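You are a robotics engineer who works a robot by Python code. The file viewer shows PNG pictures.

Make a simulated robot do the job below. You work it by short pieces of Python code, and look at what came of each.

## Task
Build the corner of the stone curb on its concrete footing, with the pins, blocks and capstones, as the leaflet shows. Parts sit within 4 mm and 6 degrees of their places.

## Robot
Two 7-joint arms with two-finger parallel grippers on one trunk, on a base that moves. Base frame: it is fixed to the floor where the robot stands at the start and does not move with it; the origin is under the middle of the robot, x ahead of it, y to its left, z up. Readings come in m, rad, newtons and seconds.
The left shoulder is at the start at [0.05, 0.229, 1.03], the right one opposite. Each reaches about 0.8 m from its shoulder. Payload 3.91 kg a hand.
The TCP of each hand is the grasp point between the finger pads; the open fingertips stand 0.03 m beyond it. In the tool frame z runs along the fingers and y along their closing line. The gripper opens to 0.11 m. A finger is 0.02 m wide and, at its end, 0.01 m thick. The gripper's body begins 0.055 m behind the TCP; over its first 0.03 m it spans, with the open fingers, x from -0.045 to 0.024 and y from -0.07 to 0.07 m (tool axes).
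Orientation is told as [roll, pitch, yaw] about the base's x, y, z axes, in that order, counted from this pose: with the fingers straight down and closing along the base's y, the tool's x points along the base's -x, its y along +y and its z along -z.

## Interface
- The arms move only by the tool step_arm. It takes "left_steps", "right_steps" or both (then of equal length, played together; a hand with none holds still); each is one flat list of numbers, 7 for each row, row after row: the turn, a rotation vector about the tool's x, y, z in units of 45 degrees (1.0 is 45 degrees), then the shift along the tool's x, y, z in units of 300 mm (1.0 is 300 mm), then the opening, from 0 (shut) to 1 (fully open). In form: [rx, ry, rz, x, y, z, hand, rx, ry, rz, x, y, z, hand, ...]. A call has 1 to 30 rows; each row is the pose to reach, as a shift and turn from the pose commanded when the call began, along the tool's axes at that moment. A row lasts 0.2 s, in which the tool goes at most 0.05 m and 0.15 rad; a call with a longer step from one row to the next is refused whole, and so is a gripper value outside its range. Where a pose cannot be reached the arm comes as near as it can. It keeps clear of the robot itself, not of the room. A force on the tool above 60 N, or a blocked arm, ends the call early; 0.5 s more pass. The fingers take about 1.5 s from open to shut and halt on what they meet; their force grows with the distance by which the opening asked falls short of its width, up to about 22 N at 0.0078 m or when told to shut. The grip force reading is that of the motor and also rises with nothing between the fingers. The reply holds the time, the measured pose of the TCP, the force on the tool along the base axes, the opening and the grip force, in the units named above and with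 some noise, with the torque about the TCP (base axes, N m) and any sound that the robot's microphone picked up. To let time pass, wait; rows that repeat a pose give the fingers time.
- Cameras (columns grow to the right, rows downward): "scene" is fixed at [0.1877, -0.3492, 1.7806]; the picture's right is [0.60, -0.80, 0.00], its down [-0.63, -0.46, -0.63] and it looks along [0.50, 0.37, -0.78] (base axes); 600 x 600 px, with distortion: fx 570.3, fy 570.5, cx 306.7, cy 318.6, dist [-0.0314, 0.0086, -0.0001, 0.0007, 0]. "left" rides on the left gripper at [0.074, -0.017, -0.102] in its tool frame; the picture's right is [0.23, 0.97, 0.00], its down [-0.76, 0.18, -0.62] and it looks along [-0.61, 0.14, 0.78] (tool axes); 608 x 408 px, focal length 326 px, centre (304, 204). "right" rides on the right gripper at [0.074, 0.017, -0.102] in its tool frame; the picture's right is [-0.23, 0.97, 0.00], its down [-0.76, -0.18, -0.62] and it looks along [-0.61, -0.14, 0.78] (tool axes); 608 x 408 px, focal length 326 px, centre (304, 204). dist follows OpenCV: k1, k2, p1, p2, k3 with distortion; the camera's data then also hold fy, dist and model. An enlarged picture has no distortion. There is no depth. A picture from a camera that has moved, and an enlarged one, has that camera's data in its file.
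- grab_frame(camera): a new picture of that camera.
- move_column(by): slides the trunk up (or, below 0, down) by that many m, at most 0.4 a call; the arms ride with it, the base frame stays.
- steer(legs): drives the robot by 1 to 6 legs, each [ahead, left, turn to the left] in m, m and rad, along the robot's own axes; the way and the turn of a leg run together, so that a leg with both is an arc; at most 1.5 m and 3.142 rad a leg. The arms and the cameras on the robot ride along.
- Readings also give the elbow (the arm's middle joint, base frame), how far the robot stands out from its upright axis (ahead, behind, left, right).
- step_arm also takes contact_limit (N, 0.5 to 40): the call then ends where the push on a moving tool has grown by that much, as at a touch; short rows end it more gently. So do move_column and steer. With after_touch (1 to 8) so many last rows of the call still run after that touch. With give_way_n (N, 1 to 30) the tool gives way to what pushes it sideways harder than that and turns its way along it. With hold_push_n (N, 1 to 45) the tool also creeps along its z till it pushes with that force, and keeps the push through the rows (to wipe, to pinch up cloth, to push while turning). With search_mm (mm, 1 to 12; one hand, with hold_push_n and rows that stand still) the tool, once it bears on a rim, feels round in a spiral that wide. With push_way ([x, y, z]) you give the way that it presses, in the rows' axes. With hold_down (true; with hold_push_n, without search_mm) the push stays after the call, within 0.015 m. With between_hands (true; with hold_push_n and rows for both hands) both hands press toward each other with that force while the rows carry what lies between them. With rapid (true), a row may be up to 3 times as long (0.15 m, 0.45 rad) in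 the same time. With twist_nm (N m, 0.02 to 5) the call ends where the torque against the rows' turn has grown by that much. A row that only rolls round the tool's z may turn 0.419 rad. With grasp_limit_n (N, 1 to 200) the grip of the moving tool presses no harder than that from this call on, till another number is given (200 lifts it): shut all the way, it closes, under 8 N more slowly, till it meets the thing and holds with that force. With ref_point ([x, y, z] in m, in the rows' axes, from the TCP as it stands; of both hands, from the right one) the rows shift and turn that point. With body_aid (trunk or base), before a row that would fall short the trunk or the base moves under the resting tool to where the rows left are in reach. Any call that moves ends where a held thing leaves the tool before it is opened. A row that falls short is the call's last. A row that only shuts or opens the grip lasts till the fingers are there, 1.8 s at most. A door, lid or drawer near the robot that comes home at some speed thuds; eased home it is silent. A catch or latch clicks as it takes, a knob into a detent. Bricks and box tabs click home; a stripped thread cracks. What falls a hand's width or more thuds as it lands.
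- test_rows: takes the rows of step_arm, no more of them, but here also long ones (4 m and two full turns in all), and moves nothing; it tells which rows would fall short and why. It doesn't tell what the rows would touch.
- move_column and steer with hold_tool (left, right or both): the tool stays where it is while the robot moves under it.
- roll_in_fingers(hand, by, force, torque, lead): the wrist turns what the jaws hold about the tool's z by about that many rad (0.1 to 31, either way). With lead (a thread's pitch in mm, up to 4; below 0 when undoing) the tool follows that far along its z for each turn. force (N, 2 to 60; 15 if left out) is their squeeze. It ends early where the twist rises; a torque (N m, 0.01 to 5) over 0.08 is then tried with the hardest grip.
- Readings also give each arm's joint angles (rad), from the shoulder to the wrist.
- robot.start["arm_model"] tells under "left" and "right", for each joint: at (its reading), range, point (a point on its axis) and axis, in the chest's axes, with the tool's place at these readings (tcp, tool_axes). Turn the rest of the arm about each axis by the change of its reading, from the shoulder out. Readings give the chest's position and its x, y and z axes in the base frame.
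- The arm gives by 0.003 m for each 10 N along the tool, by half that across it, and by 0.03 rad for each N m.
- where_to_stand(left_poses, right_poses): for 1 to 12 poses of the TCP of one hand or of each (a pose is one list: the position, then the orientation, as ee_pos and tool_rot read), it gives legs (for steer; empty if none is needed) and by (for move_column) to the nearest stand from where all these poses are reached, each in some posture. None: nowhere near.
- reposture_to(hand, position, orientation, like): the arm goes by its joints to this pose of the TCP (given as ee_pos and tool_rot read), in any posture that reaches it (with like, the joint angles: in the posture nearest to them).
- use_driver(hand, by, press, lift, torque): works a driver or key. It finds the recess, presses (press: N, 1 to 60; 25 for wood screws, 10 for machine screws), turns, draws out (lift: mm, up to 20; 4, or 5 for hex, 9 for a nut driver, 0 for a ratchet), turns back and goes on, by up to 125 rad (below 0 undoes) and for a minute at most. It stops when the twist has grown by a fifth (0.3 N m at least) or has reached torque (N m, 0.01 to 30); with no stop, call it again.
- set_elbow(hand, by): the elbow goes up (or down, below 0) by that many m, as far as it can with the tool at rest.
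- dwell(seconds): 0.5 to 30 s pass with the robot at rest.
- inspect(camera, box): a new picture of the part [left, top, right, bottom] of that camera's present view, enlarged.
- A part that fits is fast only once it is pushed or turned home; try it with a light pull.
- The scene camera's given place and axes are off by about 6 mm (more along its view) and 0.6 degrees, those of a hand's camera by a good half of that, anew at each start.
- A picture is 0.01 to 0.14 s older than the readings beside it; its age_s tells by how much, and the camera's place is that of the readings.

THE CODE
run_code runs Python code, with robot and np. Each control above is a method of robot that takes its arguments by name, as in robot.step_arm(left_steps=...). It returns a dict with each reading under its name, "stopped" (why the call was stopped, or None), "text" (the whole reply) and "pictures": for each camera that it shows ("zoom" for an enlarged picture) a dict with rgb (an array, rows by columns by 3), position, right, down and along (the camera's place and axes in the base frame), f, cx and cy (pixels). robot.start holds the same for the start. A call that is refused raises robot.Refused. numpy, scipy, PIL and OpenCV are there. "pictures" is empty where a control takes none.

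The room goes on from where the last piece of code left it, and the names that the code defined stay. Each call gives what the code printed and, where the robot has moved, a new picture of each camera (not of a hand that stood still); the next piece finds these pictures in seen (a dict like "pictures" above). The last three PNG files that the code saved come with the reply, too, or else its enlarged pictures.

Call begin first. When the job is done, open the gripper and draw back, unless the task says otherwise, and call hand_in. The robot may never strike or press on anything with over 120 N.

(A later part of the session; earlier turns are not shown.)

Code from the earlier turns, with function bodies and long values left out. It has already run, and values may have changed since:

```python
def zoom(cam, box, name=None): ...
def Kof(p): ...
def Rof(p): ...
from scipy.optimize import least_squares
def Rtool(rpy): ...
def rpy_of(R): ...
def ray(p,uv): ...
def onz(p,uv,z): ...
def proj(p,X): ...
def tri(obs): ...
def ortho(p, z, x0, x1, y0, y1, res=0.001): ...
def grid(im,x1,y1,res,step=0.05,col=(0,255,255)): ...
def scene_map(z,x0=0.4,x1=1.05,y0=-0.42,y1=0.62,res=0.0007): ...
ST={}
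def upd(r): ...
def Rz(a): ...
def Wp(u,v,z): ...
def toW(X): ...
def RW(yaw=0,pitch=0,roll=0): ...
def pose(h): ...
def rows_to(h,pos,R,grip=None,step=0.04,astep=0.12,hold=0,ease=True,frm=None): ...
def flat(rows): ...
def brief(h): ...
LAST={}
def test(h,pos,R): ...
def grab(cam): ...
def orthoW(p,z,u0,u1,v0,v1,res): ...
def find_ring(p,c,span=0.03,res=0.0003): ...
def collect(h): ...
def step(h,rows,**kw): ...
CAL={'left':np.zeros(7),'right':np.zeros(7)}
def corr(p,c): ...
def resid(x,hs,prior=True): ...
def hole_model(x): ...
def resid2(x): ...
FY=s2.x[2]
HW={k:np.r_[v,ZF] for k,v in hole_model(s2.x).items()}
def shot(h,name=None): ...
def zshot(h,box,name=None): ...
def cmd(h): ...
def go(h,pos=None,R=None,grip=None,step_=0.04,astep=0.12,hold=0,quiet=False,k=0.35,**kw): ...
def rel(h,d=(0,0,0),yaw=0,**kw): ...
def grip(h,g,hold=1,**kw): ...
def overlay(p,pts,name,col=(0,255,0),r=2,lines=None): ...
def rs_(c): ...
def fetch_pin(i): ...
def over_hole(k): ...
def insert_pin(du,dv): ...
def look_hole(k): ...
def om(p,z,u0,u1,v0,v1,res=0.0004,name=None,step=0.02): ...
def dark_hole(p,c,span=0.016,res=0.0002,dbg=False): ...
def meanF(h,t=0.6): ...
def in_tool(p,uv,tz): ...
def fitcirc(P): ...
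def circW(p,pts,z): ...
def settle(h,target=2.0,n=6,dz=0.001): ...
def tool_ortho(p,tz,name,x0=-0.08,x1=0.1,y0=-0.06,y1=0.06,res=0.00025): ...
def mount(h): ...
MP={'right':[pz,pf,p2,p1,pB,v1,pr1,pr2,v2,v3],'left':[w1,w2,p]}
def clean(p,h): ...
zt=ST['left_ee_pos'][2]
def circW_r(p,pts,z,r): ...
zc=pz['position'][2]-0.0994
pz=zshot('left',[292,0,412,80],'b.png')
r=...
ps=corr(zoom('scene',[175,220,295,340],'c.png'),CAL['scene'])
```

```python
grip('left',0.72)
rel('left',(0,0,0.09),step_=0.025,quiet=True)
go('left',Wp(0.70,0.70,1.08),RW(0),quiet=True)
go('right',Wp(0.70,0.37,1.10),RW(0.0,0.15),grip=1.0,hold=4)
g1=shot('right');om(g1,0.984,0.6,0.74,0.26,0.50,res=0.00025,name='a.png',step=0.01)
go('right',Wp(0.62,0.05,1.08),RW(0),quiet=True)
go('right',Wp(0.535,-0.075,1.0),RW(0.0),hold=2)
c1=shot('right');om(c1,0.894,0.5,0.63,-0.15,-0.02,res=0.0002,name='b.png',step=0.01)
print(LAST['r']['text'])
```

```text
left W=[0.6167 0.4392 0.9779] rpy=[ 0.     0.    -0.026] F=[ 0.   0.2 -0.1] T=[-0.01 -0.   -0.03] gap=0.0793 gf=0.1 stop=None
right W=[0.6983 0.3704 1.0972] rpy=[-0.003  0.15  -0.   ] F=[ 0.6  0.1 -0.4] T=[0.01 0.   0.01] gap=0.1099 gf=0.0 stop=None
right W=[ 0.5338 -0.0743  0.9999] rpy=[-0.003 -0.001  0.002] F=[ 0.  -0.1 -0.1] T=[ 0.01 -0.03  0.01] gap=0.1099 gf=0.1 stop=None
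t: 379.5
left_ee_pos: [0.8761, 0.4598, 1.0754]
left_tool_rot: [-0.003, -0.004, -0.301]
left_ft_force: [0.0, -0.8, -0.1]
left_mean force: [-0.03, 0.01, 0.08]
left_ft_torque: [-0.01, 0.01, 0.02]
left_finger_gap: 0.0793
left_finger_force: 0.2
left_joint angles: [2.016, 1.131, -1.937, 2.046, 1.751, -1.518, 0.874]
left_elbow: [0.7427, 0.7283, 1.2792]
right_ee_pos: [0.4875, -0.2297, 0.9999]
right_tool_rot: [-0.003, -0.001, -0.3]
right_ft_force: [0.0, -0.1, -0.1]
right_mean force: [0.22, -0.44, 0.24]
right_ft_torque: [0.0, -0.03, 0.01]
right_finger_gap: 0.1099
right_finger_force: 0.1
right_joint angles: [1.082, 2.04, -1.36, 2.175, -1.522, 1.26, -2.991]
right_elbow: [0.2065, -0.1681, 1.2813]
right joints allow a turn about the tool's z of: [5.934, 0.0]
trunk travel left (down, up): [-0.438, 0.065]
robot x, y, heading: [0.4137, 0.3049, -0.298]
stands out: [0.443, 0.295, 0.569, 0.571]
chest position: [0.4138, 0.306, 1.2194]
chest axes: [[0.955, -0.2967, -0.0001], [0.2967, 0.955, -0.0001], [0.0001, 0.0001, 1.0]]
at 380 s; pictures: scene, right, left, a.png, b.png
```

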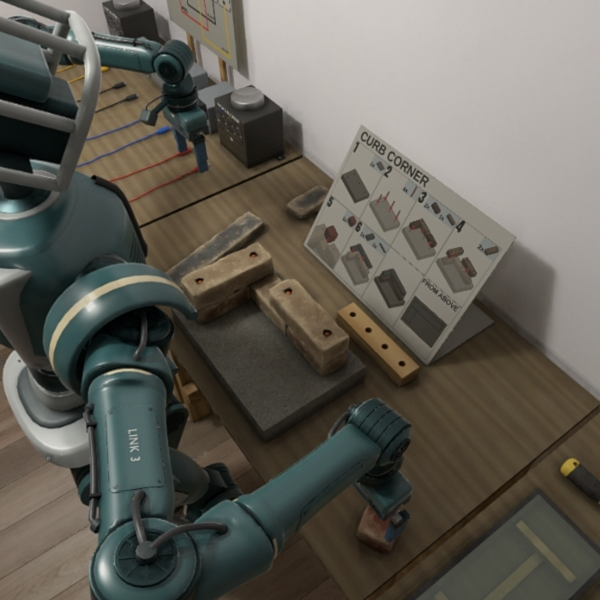

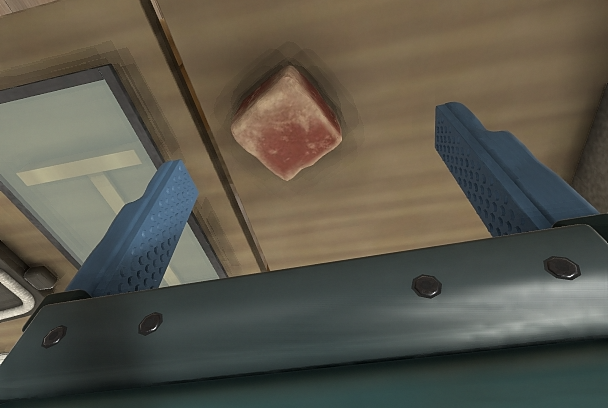

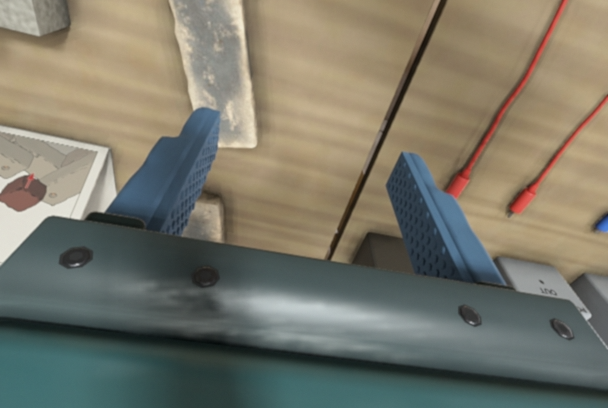

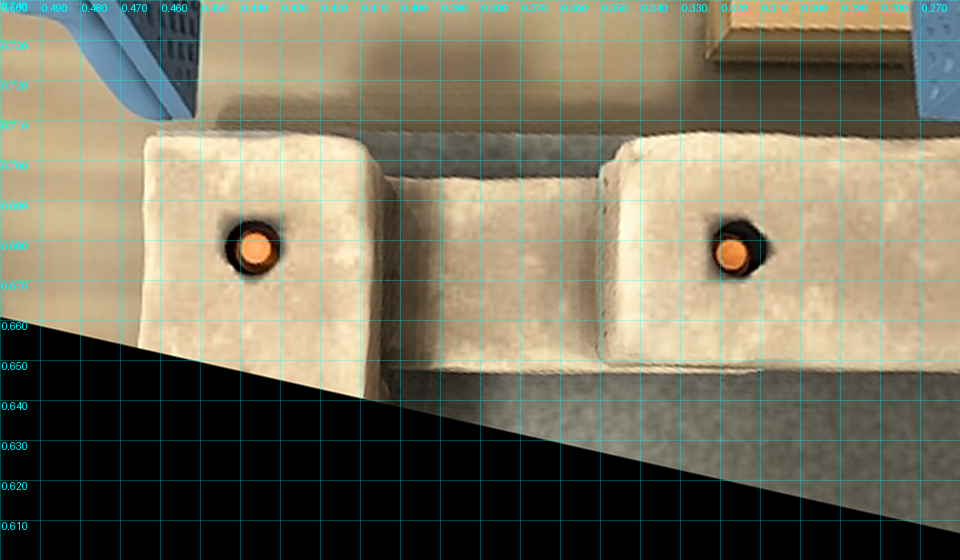

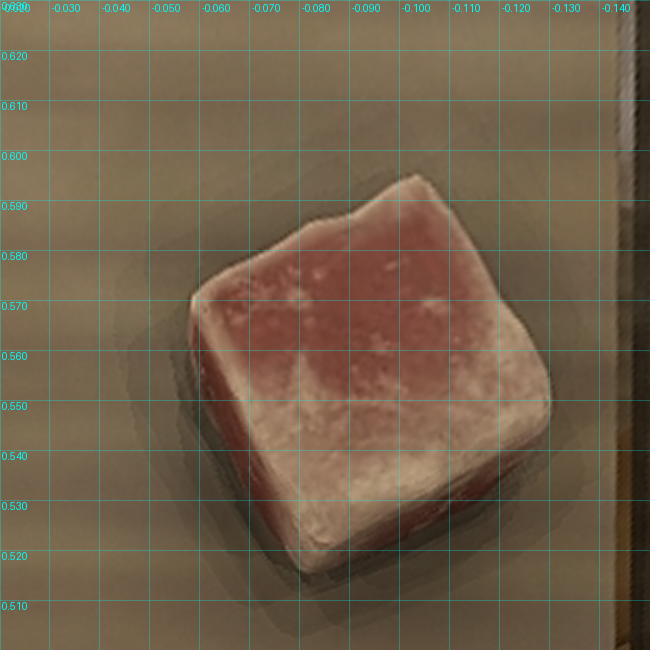

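```python
cc=np.array([0.558,-0.094]);cy=0.49
go('right',Wp(*cc,0.98),RW(cy-np.pi),grip=0.8,astep=0.14,hold=1,quiet=True,k=0.3)
go('right',Wp(*cc,0.945),RW(cy-np.pi),step_=0.02,hold=2,k=0.3)
p=shot('right');om(p,0.894,0.5,0.63,-0.15,-0.02,res=0.0002,name='a.png',step=0.01);MP['right'].append(p)
r=go('right',Wp(*cc,0.893),RW(cy-np.pi),step_=0.01,contact_limit=4,k=0.2)
assert not r['stopped']
grip('right',0.0)
p=shot('right');q=tool_ortho(clean(p,'right'),-0.001,'b.png',x0=-0.04,x1=0.05,y0=-0.045,y1=0.045,res=0.00015)
```

```text
right W=[ 0.5589 -0.0954  0.9437] rpy=[-0.003  0.    -2.656] F=[ 0.4 -0.1  0.1] T=[-0.01  0.01  0.01] gap=0.0881 gf=0.2 stop=None
right W=[ 0.5586 -0.0939  0.8909] rpy=[-0.003  0.    -2.656] F=[-0.1 -0.3 -0.2] T=[-0.02  0.04 -0.01] gap=0.0881 gf=0.1 stop=None
right W=[ 0.5585 -0.0938  0.8911] rpy=[-0.002  0.001 -2.652] F=[ 2.  -0.3  1.1] T=[-0.01 -0.    0.01] gap=0.0586 gf=21.7 stop=None
at 389 s; pictures: scene, right, a.png, b.png
```

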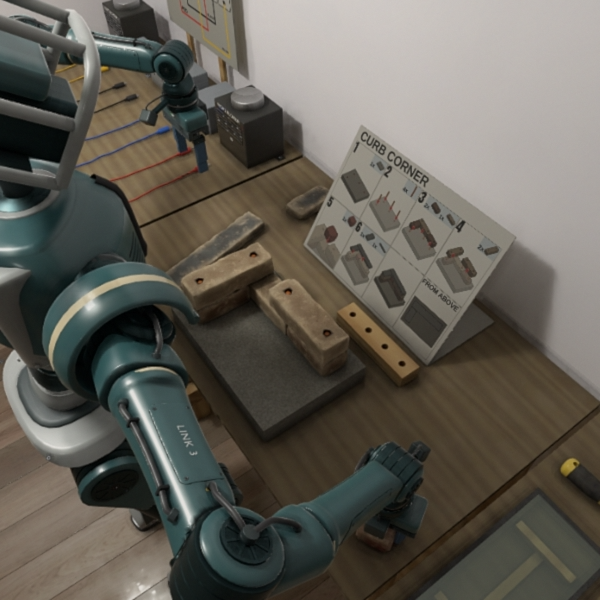

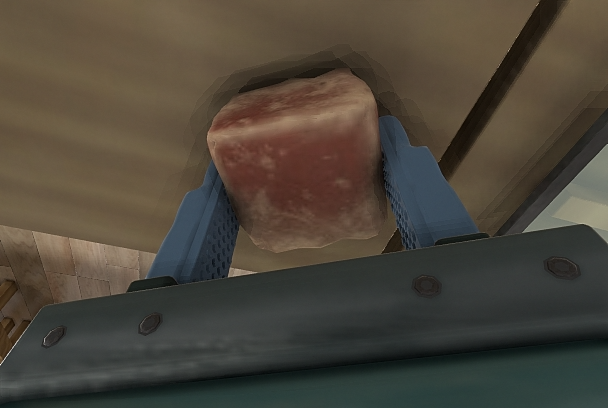

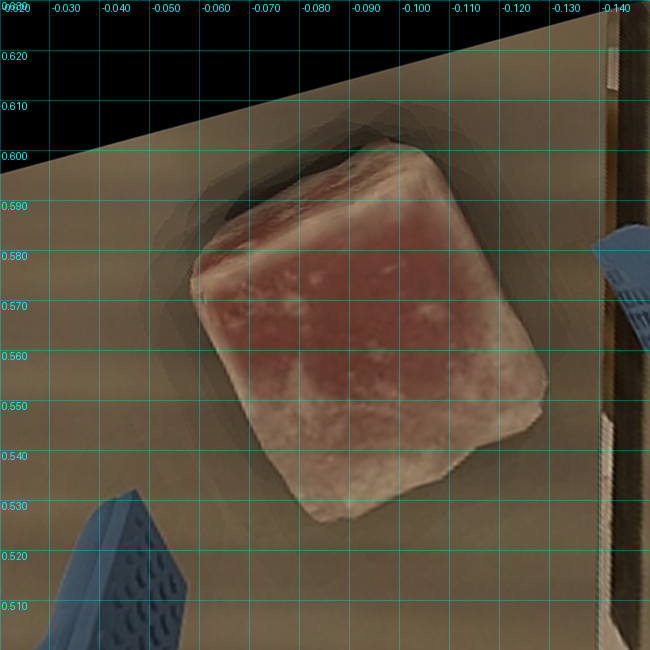

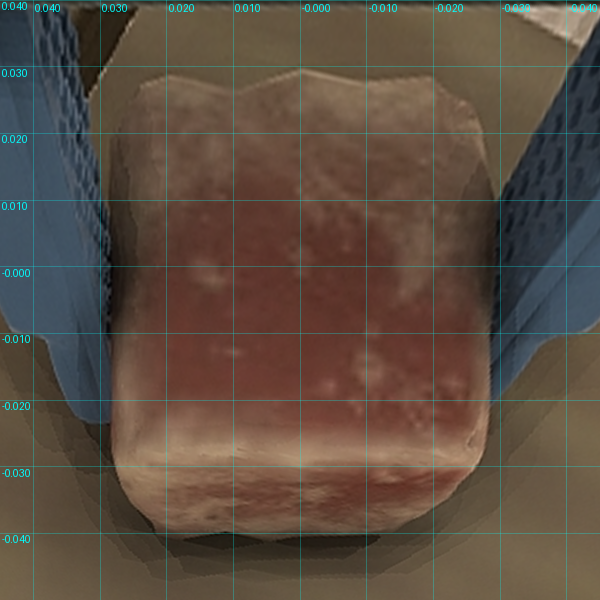

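```python
grip('right',0.8)
rel('right',(0,0,0.055),step_=0.02,quiet=True)
rel('right',(0,0,0),yaw=np.pi/2,quiet=True,hold=1)
r=rel('right',(0,0,-0.054),step_=0.01,contact_limit=4)
assert not r['stopped']
grip('right',0.0)
p=shot('right');q=tool_ortho(clean(p,'right'),-0.001,'b.png',x0=-0.04,x1=0.05,y0=-0.045,y1=0.045,res=0.00015)
```

```text
right W=[ 0.5586 -0.0938  0.891 ] rpy=[-0.002  0.001 -2.652] F=[-0.3 -0.2  0.4] T=[ 0.01  0.   -0.03] gap=0.0884 gf=0.0 stop=None
right W=[ 0.5578 -0.0932  0.8938] rpy=[ 0.001  0.    -1.085] F=[0.3 0.4 0.9] T=[-0.01 -0.01 -0.01] gap=0.0884 gf=0.0 stop=None
right W=[ 0.5578 -0.093   0.8938] rpy=[ 0.003  0.    -1.085] F=[ 0.  -0.7 -0.1] T=[0.04 0.01 0.03] gap=0.0583 gf=22.2 stop=None
at 398 s; pictures: scene, right, b.png
```

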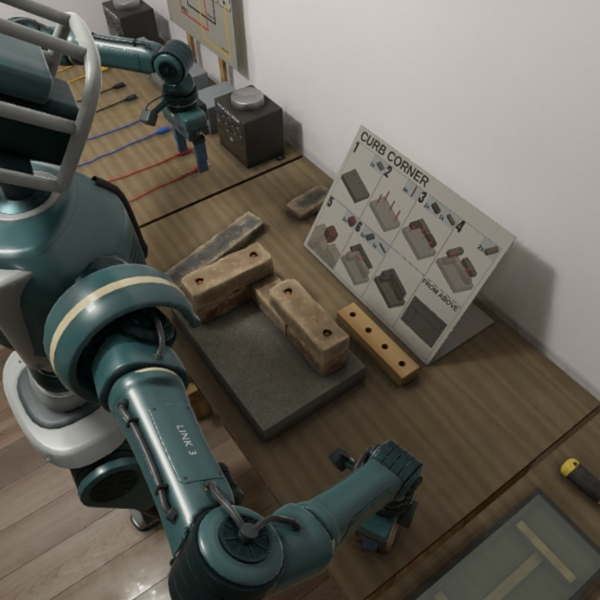

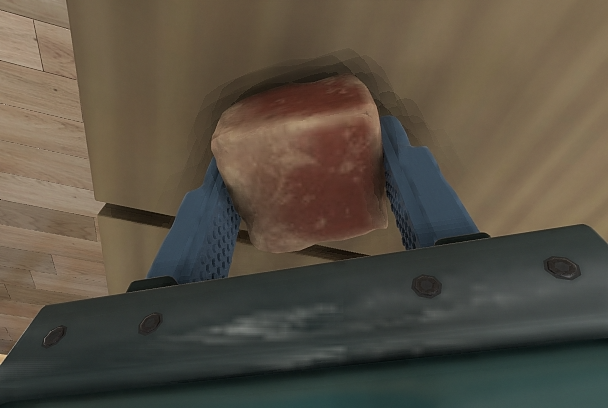

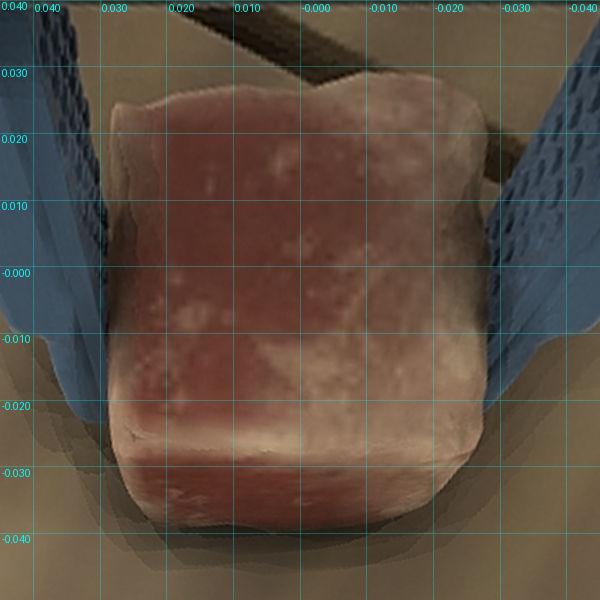

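```python
zg=ST['right_ee_pos'][2]
rel('right',(0,0,0.02),step_=0.008,hold=1);print(meanF('right'))
rel('right',(0,0,0.14),step_=0.03,quiet=True)
go('right',Wp(0.64,0.16,1.055),RW(-1.4),step_=0.03,quiet=True,k=0.2)
go('right',Wp(0.678,0.3765,1.055),RW(FY-np.pi/2),step_=0.03,hold=2,k=0.25)
go('right',Wp(0.678,0.3765,1.033),RW(FY-np.pi/2),step_=0.01,hold=2,k=0.25)
p=shot('right');MP['right'].append(p);om(p,0.984,0.62,0.74,0.33,0.47,res=0.0002,name='a.png',step=0.01)
ps=corr(zoom('scene',[225,220,325,320],'c.png'),CAL['scene'])
```

```text
right W=[ 0.5591 -0.0949  0.9142] rpy=[ 0.003  0.    -1.085] F=[ 0.3 -0.7 -3.4] T=[ 0.   -0.01  0.01] gap=0.0583 gf=21.1 stop=None
[-0.2295  0.2323 -3.11  ]
right W=[0.6755 0.3755 1.0565] rpy=[ 0.004  0.002 -1.579] F=[ 0.1 -0.8 -4.1] T=[-0.01  0.01  0.01] gap=0.0583 gf=21.9 stop=None
right W=[0.6783 0.3768 1.034 ] rpy=[-0.001  0.003 -1.585] F=[ 0.3  0.5 -3.8] T=[ 0.03 -0.02  0.  ] gap=0.0583 gf=22.2 stop=None
at 408 s; pictures: scene, right, a.png, c.png
```

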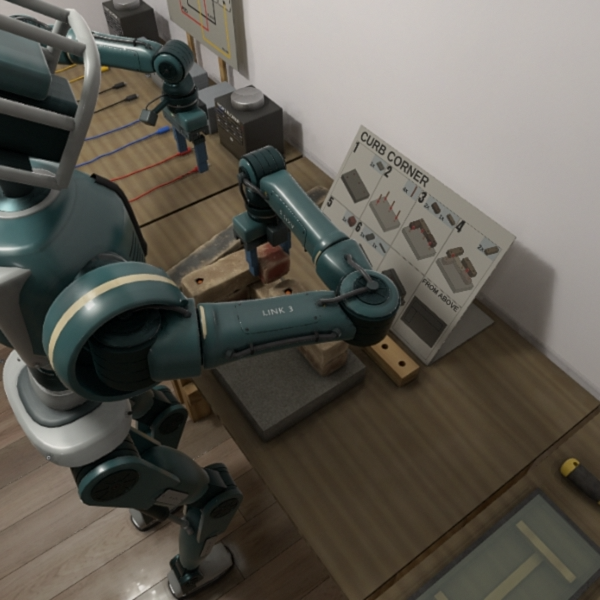

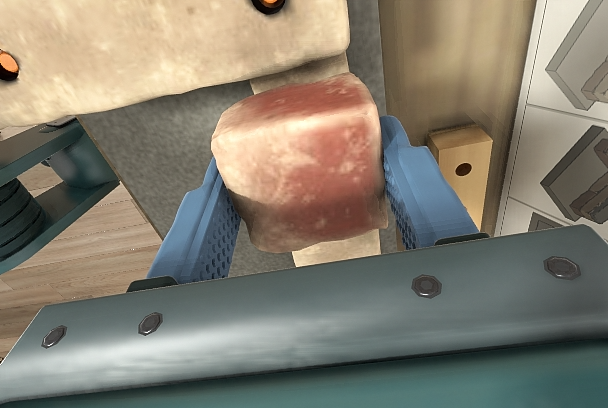

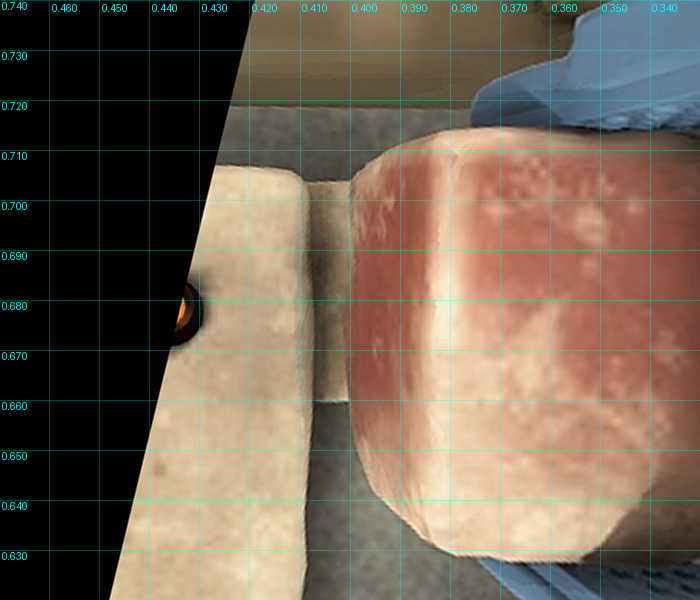

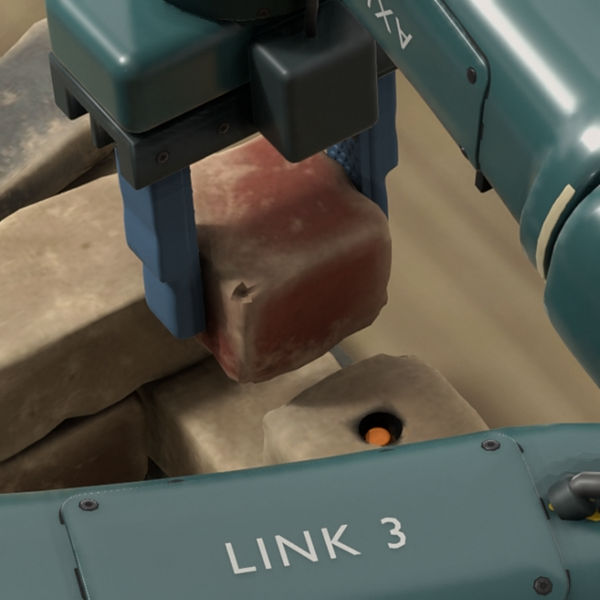

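```python
r=rel('right',(0,0,-0.018),step_=0.002,contact_limit=3)
if not r['stopped']:
    r=rel('right',(0,0,-0.04),step_=0.003,contact_limit=4)
    if ST['right_ee_pos'][2]<0.987: settle('right',0.5)
p=shot('right');om(p,0.984,0.62,0.74,0.33,0.47,res=0.0002,name='a.png',step=0.01)
ps=corr(zoom('scene',[225,230,325,330],'c.png'),CAL['scene'])
```

```text
right W=[0.6778 0.3768 1.0144] rpy=[ 0.001  0.003 -1.585] F=[-0.3  0.2 -4. ] T=[0.01 0.   0.01] gap=0.0583 gf=21.6 stop=None
  >> stopped in row 13 (right hand): the force on the tool changed by as much as was asked; the commanded pose now lies on the row's line, as far along as the tool got
right W=[0.677  0.3784 0.9842] rpy=[ 0.001  0.003 -1.585] F=[-0.  -0.5 -2.6] T=[-0.01 -0.03 -0.02] gap=0.0583 gf=22.0 stop=stopped in row 13 (right hand): the force on the tool changed by as much as was asked; the commanded pose now lies on the row's line, as far along as the tool got
 F [-0.3 -0.3 -2.7] z 0.9842 T [-0.01 -0.   -0.03]
 F [ 0.4 -0.5 -0.1] z 0.9841 T [-0.08 -0.    0.02]
 F [ 0.2 -0.3  2.5] z 0.9841 T [-0.14  0.03  0.02]
at 416 s; pictures: scene, right, a.png, c.png
```

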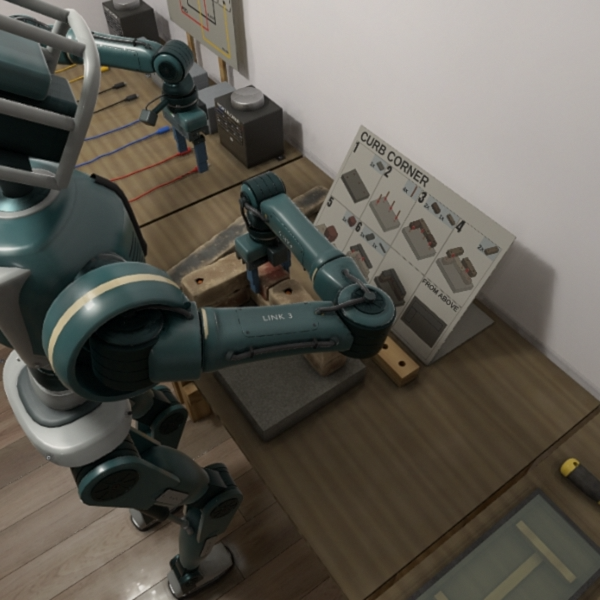

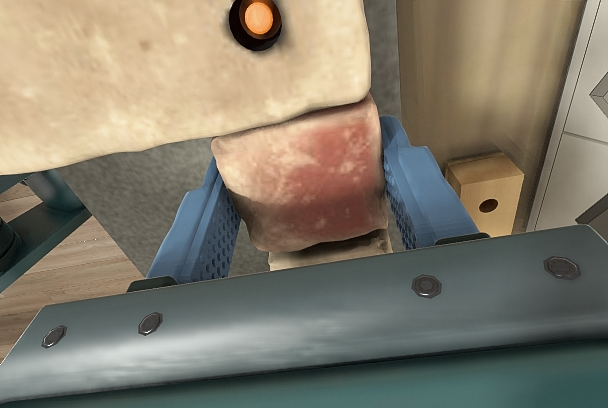

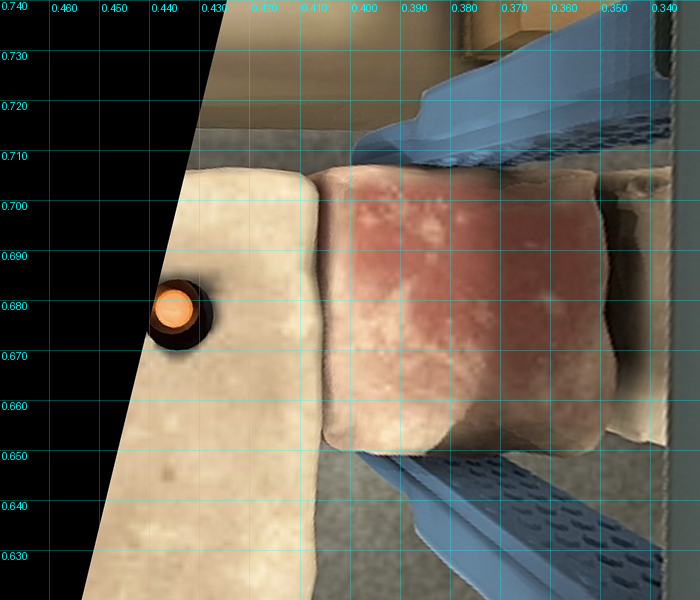

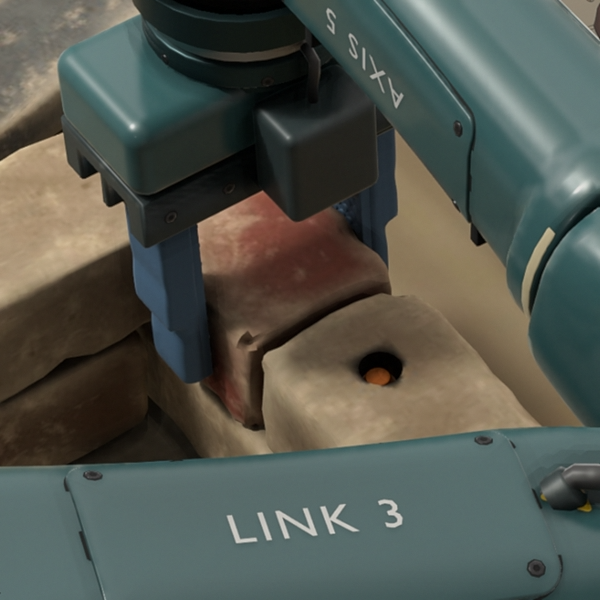

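```python
grip('right',0.72)
rel('right',(0,0,0.08),step_=0.025,quiet=True)
go('right',Wp(0.70,0.37,1.11),RW(0.0,0.15),grip=1.0,hold=4,quiet=True)
g2=shot('right');om(g2,0.984,0.6,0.74,0.26,0.50,res=0.00025,name='a.png',step=0.01)
go('right',Wp(0.70,0.02,1.10),RW(-0.4),quiet=True)
go('left',Wp(0.58,0.60,1.09),RW(0.25,0.1),grip=1.0,hold=4)
k1=shot('left');om(k1,0.874,0.48,0.84,0.50,0.72,res=0.0004,name='b.png',step=0.02)
go('left',Wp(0.72,0.62,1.04),RW(0.25,0.0),hold=2)
k2=shot('left');om(k2,0.874,0.62,0.84,0.55,0.72,res=0.0003,name='c.png',step=0.01)
```

```text
right W=[0.6776 0.3787 0.9841] rpy=[ 0.001  0.003 -1.585] F=[0.7 0.1 0. ] T=[ 0.01 -0.02  0.  ] gap=0.0794 gf=0.0 stop=None
left W=[0.5801 0.6029 1.0867] rpy=[-0.002  0.095  0.255] F=[-0.9 -0.3  0.2] T=[ 0.03 -0.02  0.02] gap=0.11 gf=0.0 stop=None
left W=[0.7192 0.6186 1.0409] rpy=[-0.001  0.001  0.248] F=[ 0.2  0.3 -0.8] T=[-0.02 -0.04  0.  ] gap=0.11 gf=0.0 stop=None
at 429 s; pictures: scene, right, left, a.png, b.png, c.png
```

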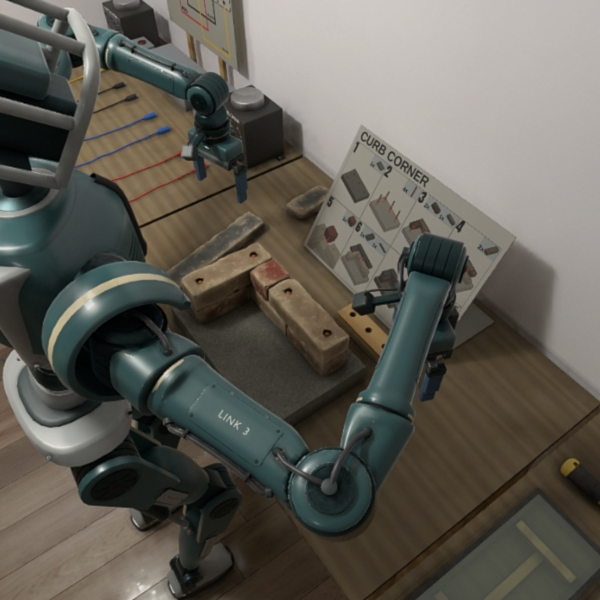

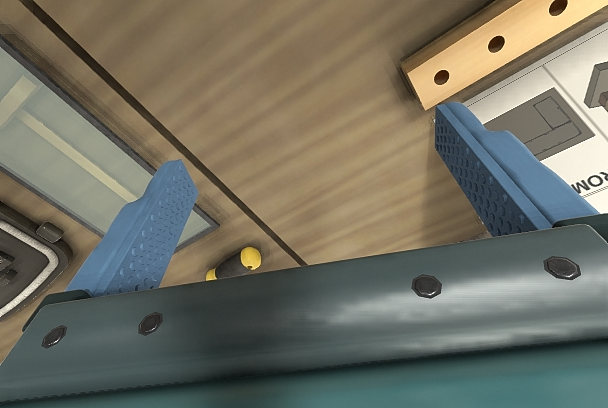

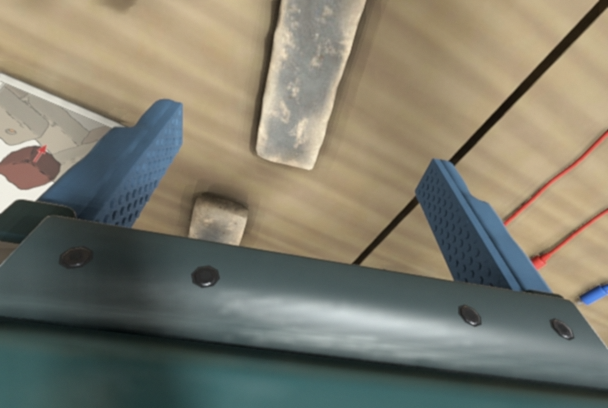

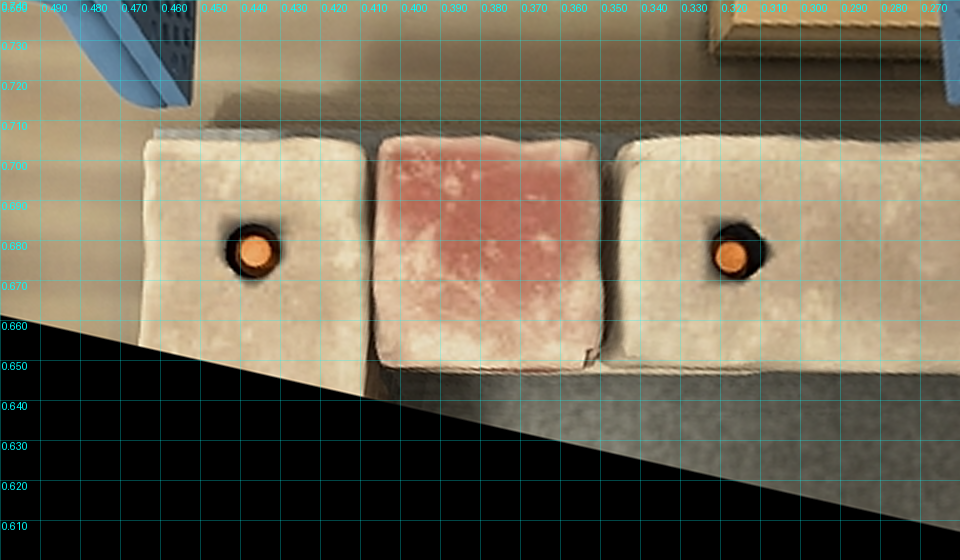

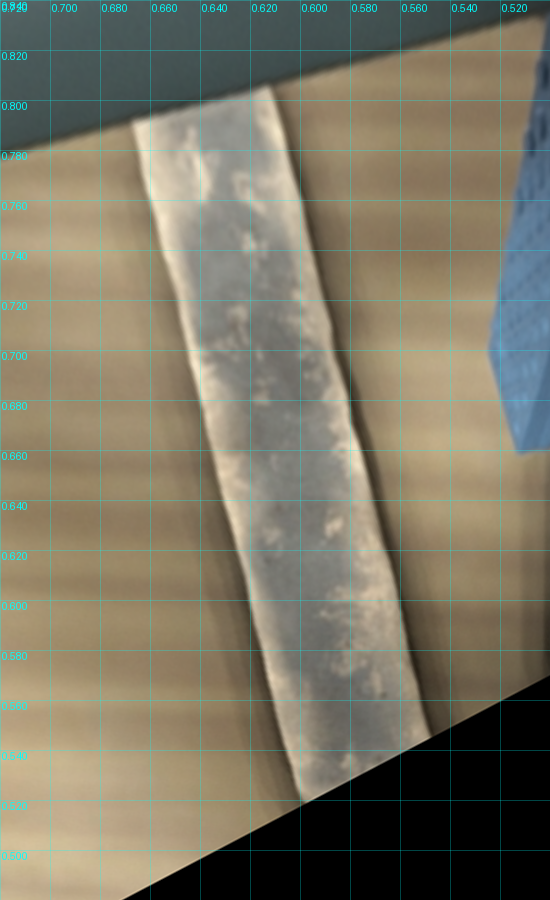

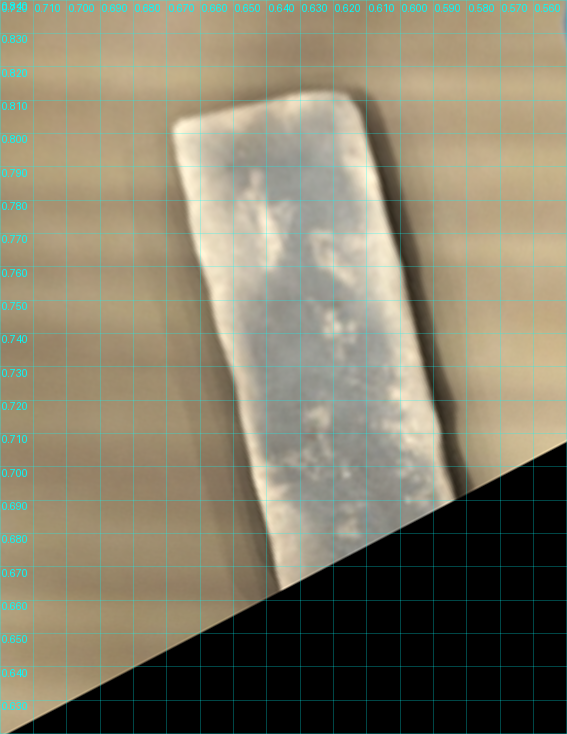

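```python
go('left',Wp(0.53,0.58,1.04),RW(0.25,0.15),hold=2)
k3=shot('left');om(k3,0.874,0.48,0.70,0.50,0.67,res=0.0003,name='a.png',step=0.01)
go('left',Wp(0.57,0.60,1.06),RW(0.25-np.pi/2,0.0),hold=2,quiet=True)
go('left',Wp(0.60,0.59,1.06),RW(0.25-np.pi,0.0),hold=2)
k4=shot('left');om(k4,0.874,0.48,0.70,0.50,0.67,res=0.0003,name='b.png',step=0.01)
```

```text
>> left hand out of reach, approached as far as the arm can: row 6 (row 6: joint 4 at its end (1 is at the shoulder); short by 0.019 m and 0.017 rad)
left W=[0.549  0.5815 1.0363] rpy=[0.    0.134 0.249] F=[-0.1 -0.3  0. ] T=[ 0.02 -0.    0.01] gap=0.11 gf=0.0 stop=None
  >> left hand out of reach, approached as far as the arm can: row 12 (row 12: joint 4 at its end (1 is at the shoulder); short by 0.002 m and 0.052 rad)
left W=[0.5993 0.5883 1.0593] rpy=[-0.005   0.     -2.8992] F=[0.2 0.2 0.4] T=[ 0.02  0.01 -0.01] gap=0.11 gf=0.1 stop=None
at 437 s; pictures: scene, left, a.png, b.png
```

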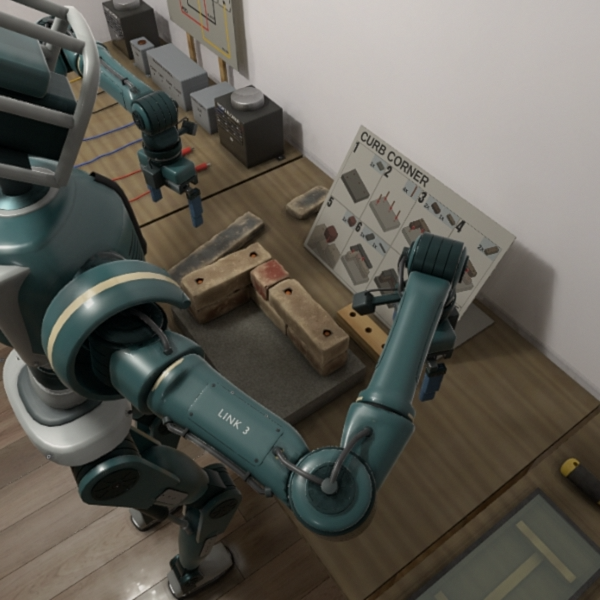

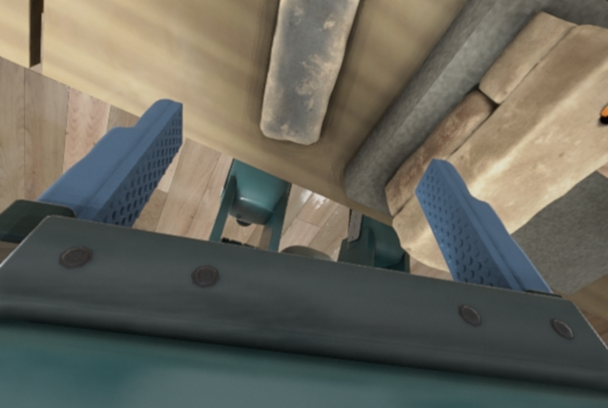

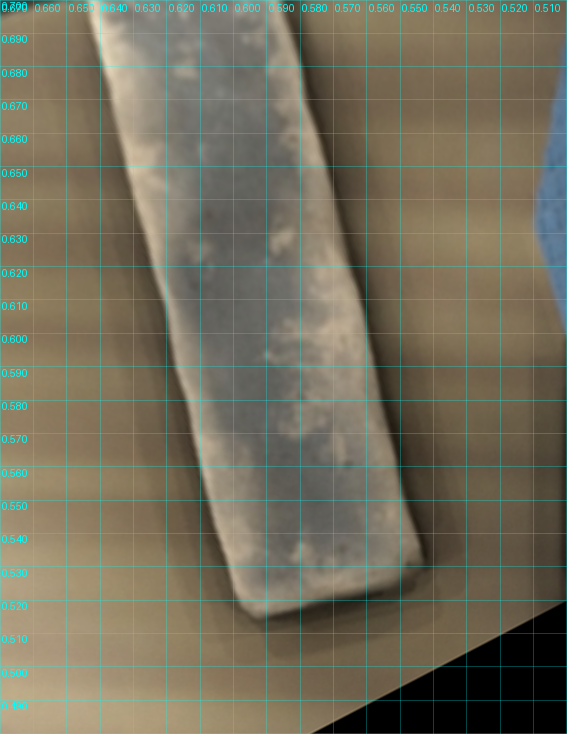

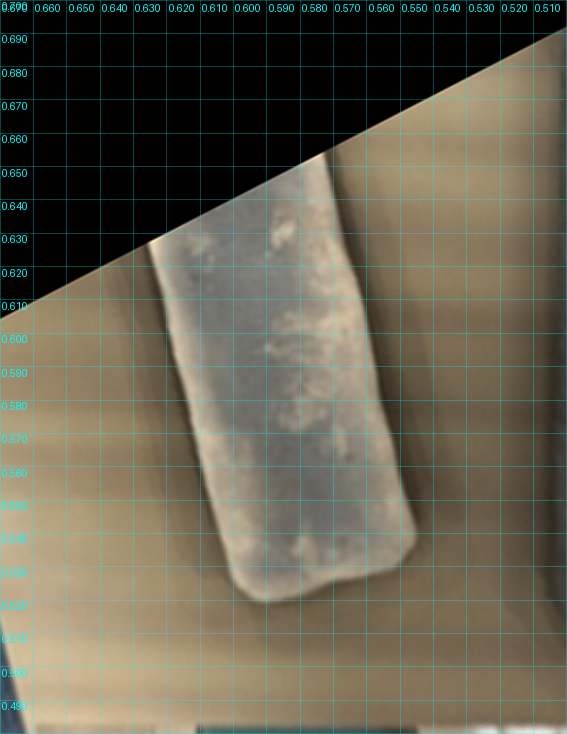

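```python
go('left',Wp(0.667,0.606,1.04),RW(-1.3),grip=0.72,quiet=True)
go('left',Wp(0.667,0.606,0.99),RW(0.245),quiet=True,k=0.3)
go('left',Wp(0.667,0.606,0.93),RW(0.245),step_=0.02,hold=2,k=0.3)
p=shot('left');MP['left'].append(p);om(p,0.874,0.58,0.80,0.53,0.69,res=0.0003,name='a.png',step=0.01)
```

```text
left W=[0.6662 0.6045 0.9294] rpy=[0.002 0.003 0.242] F=[ 0.   0.3 -0.2] T=[0.02 0.02 0.01] gap=0.0788 gf=0.1 stop=None
at 445 s; pictures: scene, left, a.png
```

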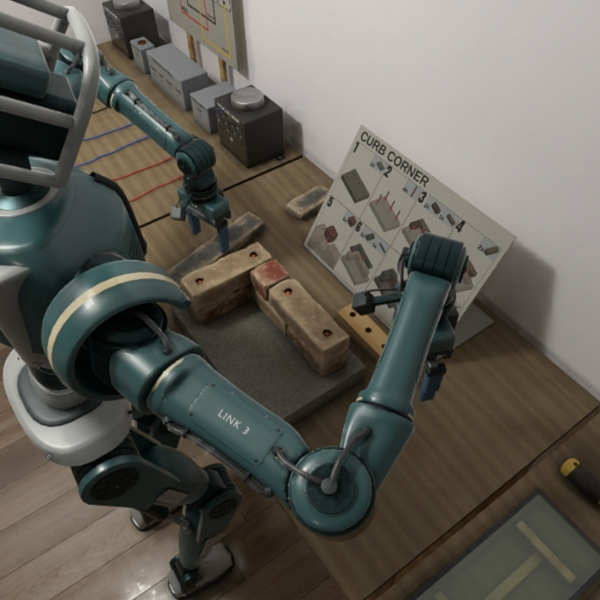

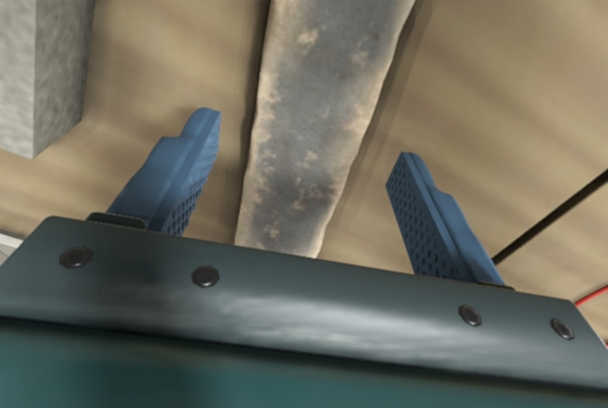

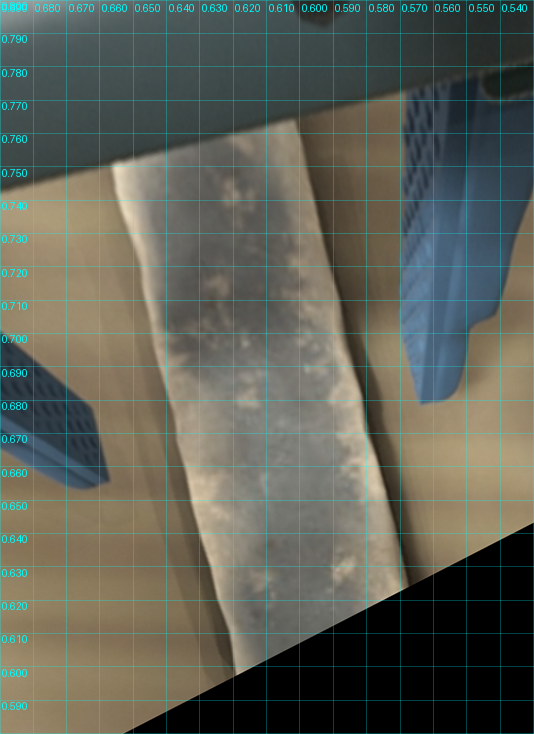

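```python
r=go('left',Wp(0.667,0.606,0.8835),RW(0.245),step_=0.008,contact_limit=4,k=0.2)
assert not r['stopped']
grip('left',0.0);zg=ST['left_ee_pos'][2]
assert ST['left_finger_gap']>0.05
p0=shot('left');MP['left'].append(p0)
rel('left',(0,0,0.015),step_=0.005,hold=3);print(meanF('left'))
Ts=[]
for i in range(4): upd(robot.dwell(seconds=0.5));Ts.append(pose('left')[1].T@np.array(ST['left_ft_torque']))
print('torque tool',np.mean(Ts,0))
p=shot('left');MP['left'].append(p)
q=tool_ortho(clean(p0,'left'),0.0095,'a.png');q=tool_ortho(clean(p,'left'),0.0095,'b.png')
ps=corr(zoom('scene',[150,170,300,320],'c.png'),CAL['scene'])
```

```text
left W=[0.6677 0.6054 0.8828] rpy=[0.002 0.003 0.242] F=[-0.3 -0.8 -0.5] T=[ 0.01 -0.02  0.  ] gap=0.0788 gf=0.1 stop=None
left W=[0.6676 0.6064 0.8821] rpy=[-0.002  0.002  0.242] F=[-0.2  0.   1.4] T=[ 0.25 -0.08  0.02] gap=0.0587 gf=22.2 stop=None
left W=[0.668  0.6077 0.8985] rpy=[0.    0.002 0.242] F=[-0.2  0.  -9.2] T=[0.02 0.01 0.01] gap=0.0587 gf=21.7 stop=None
[ 0.2827 -0.1005 -9.1   ]
torque tool [-0.0136 -0.0167  0.0125]
at 453 s; pictures: scene, left, a.png, b.png, c.png
```

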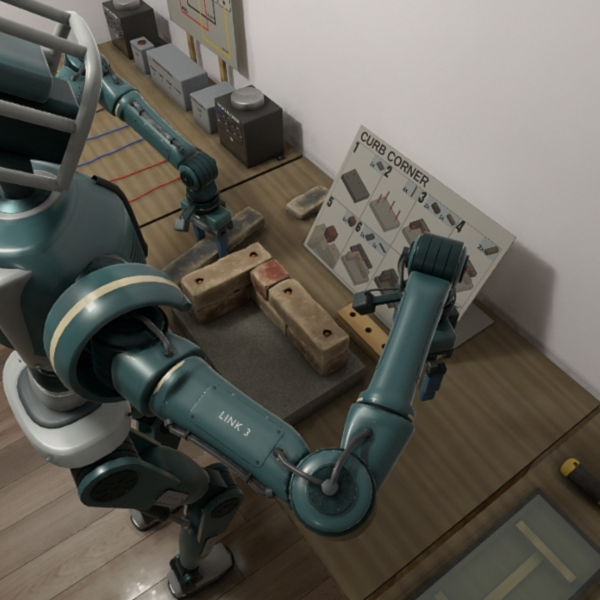

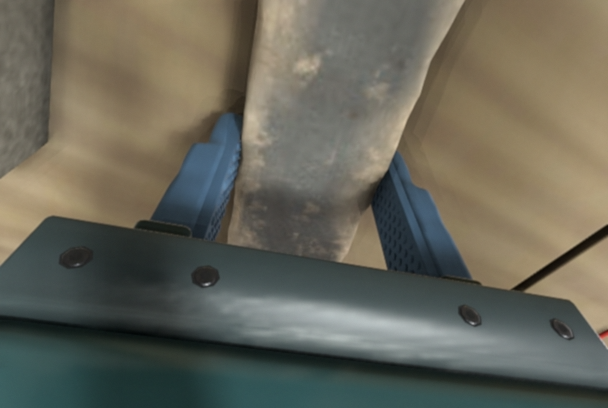

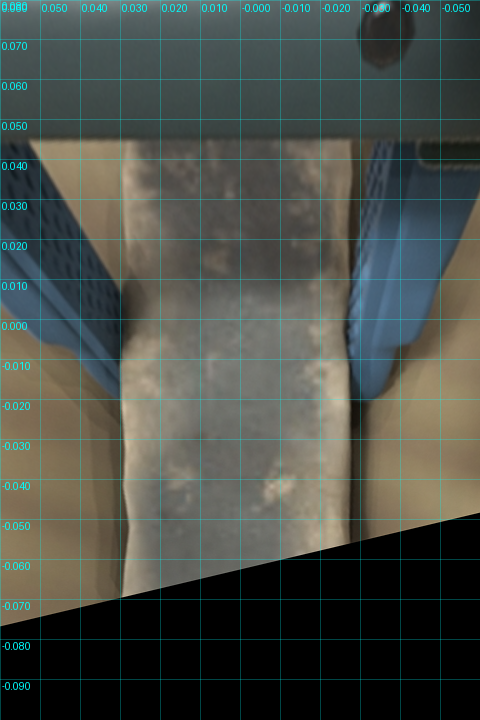

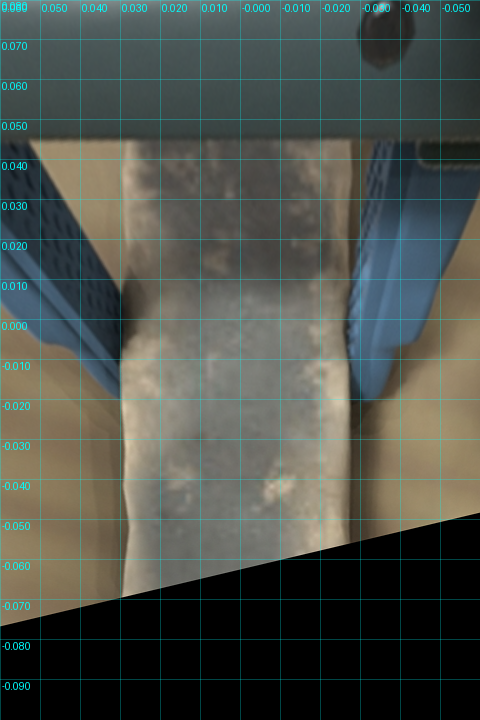

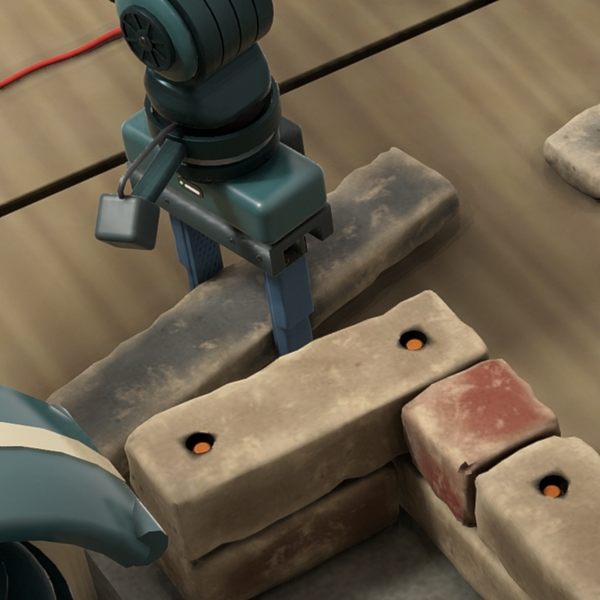

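```python
rel('left',(0,0,0.155),step_=0.025,quiet=True)
C=HW['C']
go('left',Wp(0.68,0.52,1.053),RW(-0.9),step_=0.02,astep=0.08,quiet=True,k=0.2)
go('left',Wp(C[0],C[1],1.053),RW(FY-np.pi/2),step_=0.02,astep=0.08,hold=2,k=0.2)
go('left',Wp(C[0],C[1],1.024),RW(FY-np.pi/2),step_=0.008,hold=2,k=0.2)
p=shot('left');MP['left'].append(p)
ps=corr(zoom('scene',[220,200,380,360],'c.png'),CAL['scene'])
zt=ST['left_ee_pos'][2]
om(ps,zt-0.0095,0.60,0.76,0.13,0.50,res=0.0003,name='a.png',step=0.01)
```

```text
left W=[0.675  0.3179 1.0536] rpy=[ 0.003  0.    -1.579] F=[-0.1 -0.8 -9. ] T=[ 0.01 -0.01  0.02] gap=0.0587 gf=22.3 stop=None
left W=[0.6771 0.3175 1.0248] rpy=[ 0.003  0.002 -1.589] F=[ 0.2  0.5 -9.1] T=[-0.02  0.02  0.02] gap=0.0587 gf=21.2 stop=None
at 463 s; pictures: scene, left, c.png, a.png
```

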